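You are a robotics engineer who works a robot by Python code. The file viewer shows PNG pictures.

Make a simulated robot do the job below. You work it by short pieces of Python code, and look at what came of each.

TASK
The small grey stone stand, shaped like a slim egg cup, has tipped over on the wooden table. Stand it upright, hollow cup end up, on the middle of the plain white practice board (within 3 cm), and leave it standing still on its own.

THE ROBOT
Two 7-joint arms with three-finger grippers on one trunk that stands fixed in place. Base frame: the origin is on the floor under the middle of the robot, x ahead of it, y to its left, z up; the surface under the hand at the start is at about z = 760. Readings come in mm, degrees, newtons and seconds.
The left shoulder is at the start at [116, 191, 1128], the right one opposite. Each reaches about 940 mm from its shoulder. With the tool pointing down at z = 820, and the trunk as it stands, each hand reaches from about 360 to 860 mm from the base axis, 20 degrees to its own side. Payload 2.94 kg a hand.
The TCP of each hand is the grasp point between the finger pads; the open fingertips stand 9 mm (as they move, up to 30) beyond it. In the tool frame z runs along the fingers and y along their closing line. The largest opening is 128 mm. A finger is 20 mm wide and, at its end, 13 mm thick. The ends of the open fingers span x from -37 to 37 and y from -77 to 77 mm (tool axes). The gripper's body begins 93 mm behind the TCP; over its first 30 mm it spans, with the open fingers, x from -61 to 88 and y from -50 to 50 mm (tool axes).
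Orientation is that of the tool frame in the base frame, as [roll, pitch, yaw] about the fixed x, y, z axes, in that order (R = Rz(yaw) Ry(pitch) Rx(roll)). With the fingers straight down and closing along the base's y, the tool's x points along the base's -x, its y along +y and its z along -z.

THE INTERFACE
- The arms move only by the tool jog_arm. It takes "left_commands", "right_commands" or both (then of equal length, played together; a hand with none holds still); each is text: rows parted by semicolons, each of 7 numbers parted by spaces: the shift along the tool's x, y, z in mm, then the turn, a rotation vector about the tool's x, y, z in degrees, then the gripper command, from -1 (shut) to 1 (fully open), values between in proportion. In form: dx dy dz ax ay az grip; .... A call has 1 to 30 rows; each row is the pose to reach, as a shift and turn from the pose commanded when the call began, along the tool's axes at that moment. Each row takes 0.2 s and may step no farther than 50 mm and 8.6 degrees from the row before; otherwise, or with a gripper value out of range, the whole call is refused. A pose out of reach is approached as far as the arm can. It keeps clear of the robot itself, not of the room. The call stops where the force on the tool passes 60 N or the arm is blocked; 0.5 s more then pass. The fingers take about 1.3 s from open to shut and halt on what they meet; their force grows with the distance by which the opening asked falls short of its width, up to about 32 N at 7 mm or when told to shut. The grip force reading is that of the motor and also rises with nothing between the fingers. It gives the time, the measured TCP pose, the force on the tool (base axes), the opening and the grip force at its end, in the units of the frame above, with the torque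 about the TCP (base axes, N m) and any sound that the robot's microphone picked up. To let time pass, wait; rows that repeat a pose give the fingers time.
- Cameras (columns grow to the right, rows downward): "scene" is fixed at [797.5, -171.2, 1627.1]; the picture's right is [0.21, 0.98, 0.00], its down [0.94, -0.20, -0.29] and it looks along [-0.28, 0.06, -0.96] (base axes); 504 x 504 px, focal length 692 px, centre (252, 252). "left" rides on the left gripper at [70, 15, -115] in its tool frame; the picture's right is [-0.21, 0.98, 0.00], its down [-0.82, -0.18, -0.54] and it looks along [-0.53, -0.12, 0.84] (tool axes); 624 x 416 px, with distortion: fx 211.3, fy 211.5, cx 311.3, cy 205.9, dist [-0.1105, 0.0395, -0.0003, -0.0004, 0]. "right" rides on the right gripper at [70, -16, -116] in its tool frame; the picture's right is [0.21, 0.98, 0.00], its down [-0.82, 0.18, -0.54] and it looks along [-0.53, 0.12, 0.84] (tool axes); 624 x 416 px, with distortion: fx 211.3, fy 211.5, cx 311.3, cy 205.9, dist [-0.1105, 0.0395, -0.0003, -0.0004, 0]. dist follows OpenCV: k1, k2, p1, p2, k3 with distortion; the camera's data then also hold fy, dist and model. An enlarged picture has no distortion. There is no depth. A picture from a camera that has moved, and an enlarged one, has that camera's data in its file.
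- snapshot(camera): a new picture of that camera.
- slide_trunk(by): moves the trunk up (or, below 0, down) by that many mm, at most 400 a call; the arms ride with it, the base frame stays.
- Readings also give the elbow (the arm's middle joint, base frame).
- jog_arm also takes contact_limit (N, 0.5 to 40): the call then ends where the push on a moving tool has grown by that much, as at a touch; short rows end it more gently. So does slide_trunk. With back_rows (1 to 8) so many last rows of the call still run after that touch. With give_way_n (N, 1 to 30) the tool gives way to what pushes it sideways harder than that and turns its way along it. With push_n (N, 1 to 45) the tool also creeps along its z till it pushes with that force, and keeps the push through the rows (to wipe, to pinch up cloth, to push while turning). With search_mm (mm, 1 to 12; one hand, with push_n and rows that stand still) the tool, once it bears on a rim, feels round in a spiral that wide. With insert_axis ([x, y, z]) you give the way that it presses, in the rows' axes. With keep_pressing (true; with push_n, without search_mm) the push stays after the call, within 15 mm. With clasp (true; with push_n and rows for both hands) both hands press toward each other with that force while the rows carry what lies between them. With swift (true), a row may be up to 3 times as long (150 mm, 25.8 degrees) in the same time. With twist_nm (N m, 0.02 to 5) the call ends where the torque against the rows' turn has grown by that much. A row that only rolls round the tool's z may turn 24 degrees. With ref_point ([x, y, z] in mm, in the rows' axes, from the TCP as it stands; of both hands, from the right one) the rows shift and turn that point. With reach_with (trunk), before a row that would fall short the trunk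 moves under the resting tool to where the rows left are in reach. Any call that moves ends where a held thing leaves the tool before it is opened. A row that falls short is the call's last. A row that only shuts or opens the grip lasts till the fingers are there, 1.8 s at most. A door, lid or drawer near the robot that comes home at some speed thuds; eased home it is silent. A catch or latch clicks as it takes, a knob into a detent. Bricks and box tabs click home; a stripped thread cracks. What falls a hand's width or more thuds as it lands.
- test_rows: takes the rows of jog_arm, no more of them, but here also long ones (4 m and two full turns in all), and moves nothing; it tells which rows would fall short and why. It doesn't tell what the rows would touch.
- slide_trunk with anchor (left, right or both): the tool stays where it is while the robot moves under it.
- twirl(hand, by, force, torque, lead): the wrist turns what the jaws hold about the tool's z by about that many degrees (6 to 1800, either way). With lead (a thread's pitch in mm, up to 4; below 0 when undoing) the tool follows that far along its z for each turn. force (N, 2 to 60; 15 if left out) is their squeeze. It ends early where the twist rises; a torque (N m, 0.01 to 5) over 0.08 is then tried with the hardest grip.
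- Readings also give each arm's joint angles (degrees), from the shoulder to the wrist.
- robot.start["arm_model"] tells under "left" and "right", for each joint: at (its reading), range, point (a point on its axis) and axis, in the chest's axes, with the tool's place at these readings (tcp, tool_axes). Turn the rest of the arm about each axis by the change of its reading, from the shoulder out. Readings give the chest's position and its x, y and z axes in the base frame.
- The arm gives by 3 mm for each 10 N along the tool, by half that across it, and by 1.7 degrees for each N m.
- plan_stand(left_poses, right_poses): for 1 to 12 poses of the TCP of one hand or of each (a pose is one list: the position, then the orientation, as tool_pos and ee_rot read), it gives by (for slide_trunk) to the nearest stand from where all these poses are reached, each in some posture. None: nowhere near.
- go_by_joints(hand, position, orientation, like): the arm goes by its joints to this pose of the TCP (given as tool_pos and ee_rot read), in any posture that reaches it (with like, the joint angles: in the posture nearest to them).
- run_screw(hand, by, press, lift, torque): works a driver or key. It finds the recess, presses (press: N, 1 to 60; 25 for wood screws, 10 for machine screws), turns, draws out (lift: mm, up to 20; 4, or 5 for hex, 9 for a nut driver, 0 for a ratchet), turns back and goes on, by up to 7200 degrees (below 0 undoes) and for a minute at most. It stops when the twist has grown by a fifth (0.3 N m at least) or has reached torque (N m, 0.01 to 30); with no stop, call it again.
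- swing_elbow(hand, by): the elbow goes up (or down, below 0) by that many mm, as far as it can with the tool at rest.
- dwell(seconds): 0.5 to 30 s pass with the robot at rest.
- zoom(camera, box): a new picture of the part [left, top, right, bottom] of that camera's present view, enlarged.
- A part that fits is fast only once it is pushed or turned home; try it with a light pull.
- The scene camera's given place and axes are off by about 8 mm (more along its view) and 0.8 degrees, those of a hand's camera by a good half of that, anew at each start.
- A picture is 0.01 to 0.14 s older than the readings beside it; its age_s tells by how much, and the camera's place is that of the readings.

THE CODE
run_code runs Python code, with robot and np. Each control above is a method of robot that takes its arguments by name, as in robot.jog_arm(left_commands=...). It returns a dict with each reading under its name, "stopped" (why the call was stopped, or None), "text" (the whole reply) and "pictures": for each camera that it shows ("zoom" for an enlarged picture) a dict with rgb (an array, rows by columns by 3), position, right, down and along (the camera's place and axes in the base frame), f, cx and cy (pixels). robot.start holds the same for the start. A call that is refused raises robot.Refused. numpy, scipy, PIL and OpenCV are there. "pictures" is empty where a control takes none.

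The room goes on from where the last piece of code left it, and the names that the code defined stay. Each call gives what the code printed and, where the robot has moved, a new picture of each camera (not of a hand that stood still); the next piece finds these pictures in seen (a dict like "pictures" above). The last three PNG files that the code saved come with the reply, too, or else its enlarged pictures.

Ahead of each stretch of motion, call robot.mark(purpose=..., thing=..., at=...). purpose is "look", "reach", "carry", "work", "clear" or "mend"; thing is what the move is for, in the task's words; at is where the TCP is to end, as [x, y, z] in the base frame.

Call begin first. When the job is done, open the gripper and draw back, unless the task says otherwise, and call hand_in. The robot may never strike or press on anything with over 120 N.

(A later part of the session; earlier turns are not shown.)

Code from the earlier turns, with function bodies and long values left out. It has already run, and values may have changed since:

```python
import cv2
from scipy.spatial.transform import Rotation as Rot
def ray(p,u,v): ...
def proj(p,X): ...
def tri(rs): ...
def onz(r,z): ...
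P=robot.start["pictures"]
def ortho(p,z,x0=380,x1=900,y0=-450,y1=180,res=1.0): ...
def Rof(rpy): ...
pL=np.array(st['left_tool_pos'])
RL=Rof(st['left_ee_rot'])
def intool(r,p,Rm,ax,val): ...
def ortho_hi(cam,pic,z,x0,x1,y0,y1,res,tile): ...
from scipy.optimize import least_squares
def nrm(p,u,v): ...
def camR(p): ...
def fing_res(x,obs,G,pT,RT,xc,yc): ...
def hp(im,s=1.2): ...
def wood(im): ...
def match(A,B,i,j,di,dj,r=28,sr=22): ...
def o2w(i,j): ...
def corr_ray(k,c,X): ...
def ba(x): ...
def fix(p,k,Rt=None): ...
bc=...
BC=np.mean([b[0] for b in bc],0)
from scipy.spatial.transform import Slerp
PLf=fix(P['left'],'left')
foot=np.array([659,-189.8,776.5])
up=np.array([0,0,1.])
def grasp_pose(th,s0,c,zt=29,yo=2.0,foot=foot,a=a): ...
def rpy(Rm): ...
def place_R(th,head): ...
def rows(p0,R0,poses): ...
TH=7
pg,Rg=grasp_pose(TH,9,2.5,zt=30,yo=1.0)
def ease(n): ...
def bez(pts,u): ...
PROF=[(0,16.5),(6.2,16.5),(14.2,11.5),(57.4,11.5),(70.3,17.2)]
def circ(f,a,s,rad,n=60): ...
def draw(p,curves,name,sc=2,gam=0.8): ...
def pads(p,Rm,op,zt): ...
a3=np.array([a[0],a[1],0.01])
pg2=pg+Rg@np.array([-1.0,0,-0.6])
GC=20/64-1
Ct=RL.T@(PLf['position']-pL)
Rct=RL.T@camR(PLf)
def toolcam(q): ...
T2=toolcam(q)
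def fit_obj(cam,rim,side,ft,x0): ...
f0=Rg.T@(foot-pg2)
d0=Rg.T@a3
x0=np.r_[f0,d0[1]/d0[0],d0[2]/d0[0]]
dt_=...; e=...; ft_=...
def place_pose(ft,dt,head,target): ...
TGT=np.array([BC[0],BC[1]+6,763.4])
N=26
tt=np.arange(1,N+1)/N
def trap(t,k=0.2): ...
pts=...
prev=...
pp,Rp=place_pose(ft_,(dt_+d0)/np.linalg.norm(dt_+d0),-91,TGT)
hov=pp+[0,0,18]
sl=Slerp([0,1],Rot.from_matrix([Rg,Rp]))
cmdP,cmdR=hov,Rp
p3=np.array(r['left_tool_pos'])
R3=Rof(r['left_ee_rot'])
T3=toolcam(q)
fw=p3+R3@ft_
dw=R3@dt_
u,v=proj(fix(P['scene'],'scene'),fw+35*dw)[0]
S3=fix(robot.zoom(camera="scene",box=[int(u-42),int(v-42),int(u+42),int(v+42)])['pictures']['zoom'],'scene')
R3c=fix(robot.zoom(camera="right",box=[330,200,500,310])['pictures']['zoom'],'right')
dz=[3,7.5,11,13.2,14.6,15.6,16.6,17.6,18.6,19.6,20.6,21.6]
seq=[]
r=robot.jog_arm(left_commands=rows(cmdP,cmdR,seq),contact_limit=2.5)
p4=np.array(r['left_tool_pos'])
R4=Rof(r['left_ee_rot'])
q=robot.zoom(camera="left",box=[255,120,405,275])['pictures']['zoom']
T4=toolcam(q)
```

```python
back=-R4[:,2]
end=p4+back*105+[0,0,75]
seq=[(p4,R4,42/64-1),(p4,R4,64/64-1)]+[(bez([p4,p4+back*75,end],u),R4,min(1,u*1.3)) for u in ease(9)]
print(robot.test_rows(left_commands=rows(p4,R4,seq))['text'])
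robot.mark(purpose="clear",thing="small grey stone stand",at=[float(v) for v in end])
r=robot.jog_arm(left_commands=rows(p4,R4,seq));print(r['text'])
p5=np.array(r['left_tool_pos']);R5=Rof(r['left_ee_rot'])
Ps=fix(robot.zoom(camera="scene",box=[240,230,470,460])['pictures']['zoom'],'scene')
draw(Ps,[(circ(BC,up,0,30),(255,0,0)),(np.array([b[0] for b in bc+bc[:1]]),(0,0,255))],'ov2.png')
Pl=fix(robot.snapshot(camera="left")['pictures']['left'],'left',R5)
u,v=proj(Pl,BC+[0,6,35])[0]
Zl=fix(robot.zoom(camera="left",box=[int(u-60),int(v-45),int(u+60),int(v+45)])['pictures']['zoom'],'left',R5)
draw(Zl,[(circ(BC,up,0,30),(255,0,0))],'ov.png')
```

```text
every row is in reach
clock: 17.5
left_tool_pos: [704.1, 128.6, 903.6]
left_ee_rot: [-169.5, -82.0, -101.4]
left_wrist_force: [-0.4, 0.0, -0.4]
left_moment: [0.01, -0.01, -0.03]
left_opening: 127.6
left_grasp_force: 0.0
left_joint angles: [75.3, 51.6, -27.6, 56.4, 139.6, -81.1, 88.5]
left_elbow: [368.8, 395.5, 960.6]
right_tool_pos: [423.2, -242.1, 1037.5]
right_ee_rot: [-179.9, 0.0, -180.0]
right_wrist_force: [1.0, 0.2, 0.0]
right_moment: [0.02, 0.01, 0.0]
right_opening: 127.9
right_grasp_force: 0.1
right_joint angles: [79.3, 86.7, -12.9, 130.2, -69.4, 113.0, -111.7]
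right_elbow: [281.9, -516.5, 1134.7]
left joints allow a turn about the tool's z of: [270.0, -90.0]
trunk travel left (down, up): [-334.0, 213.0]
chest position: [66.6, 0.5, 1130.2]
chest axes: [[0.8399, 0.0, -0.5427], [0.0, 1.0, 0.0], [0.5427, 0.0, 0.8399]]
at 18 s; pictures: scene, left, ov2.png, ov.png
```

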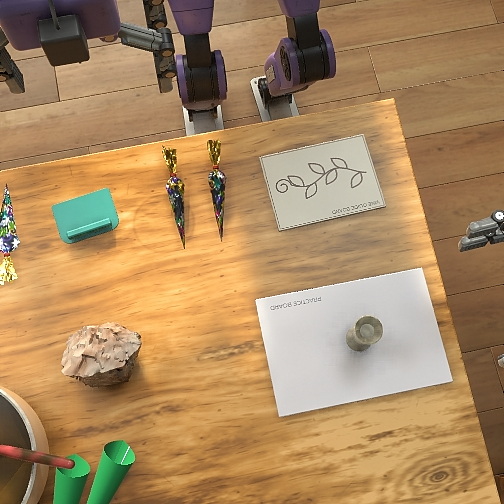

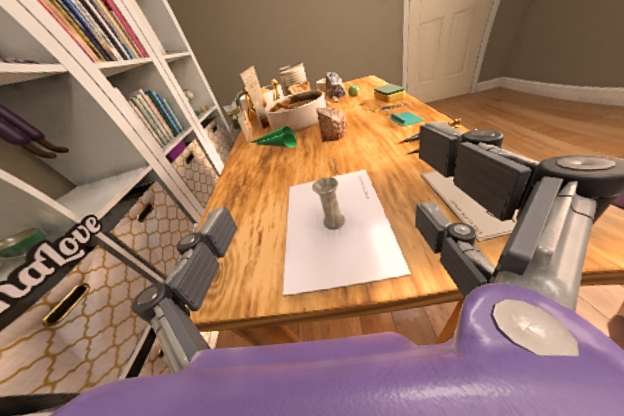

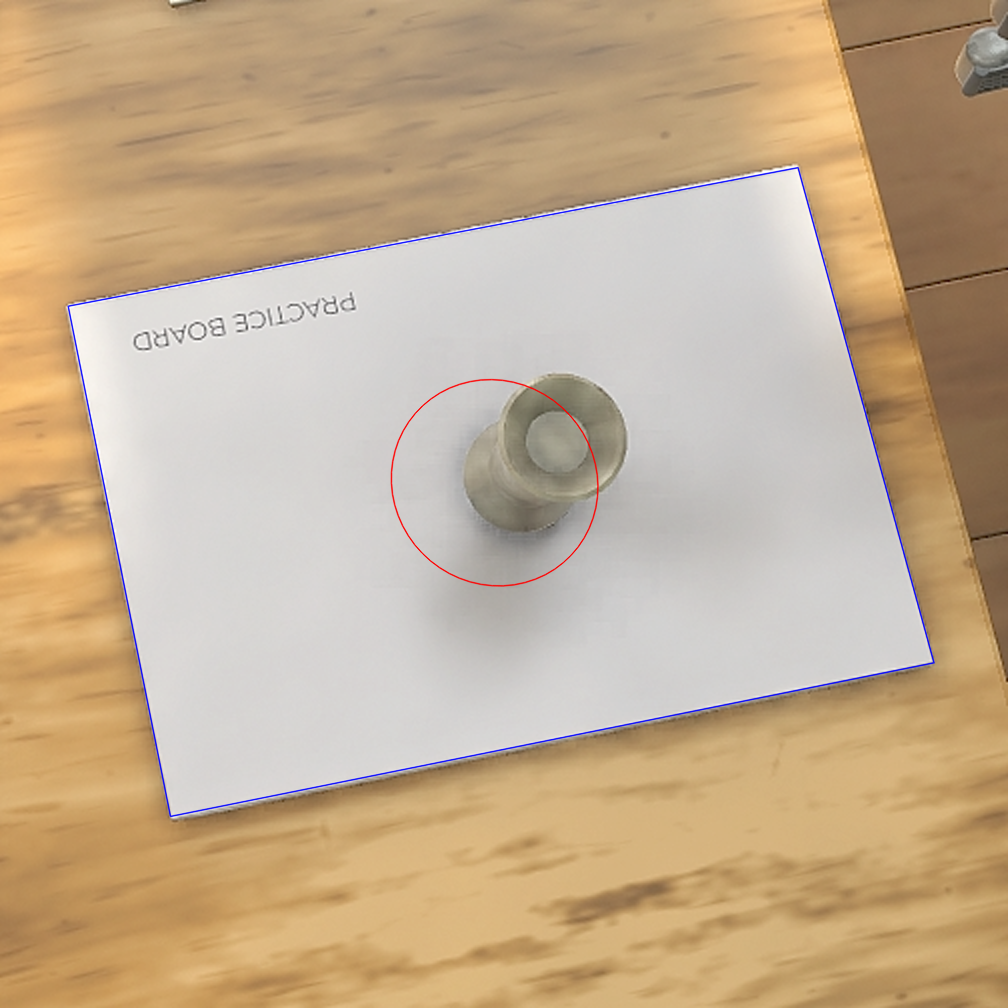

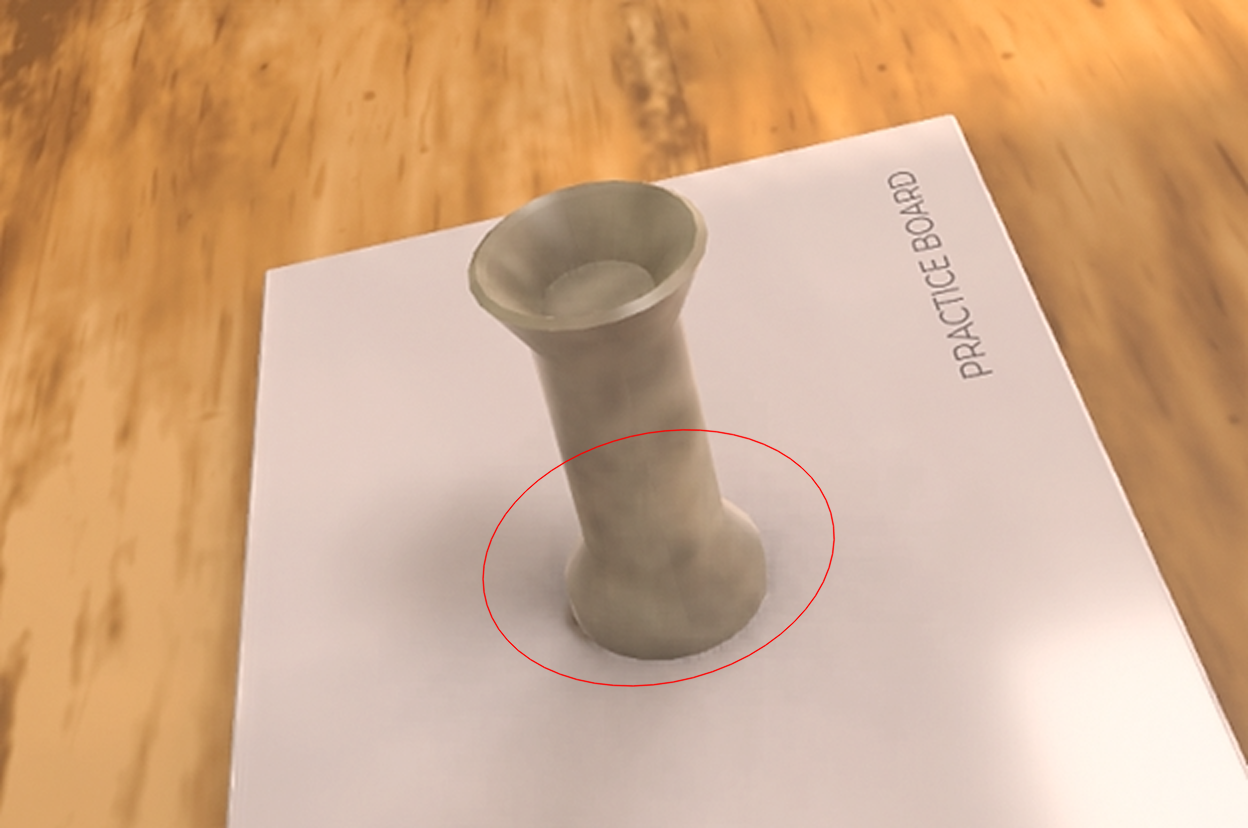

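Request:
hand_in()

```text
Handed in.
```

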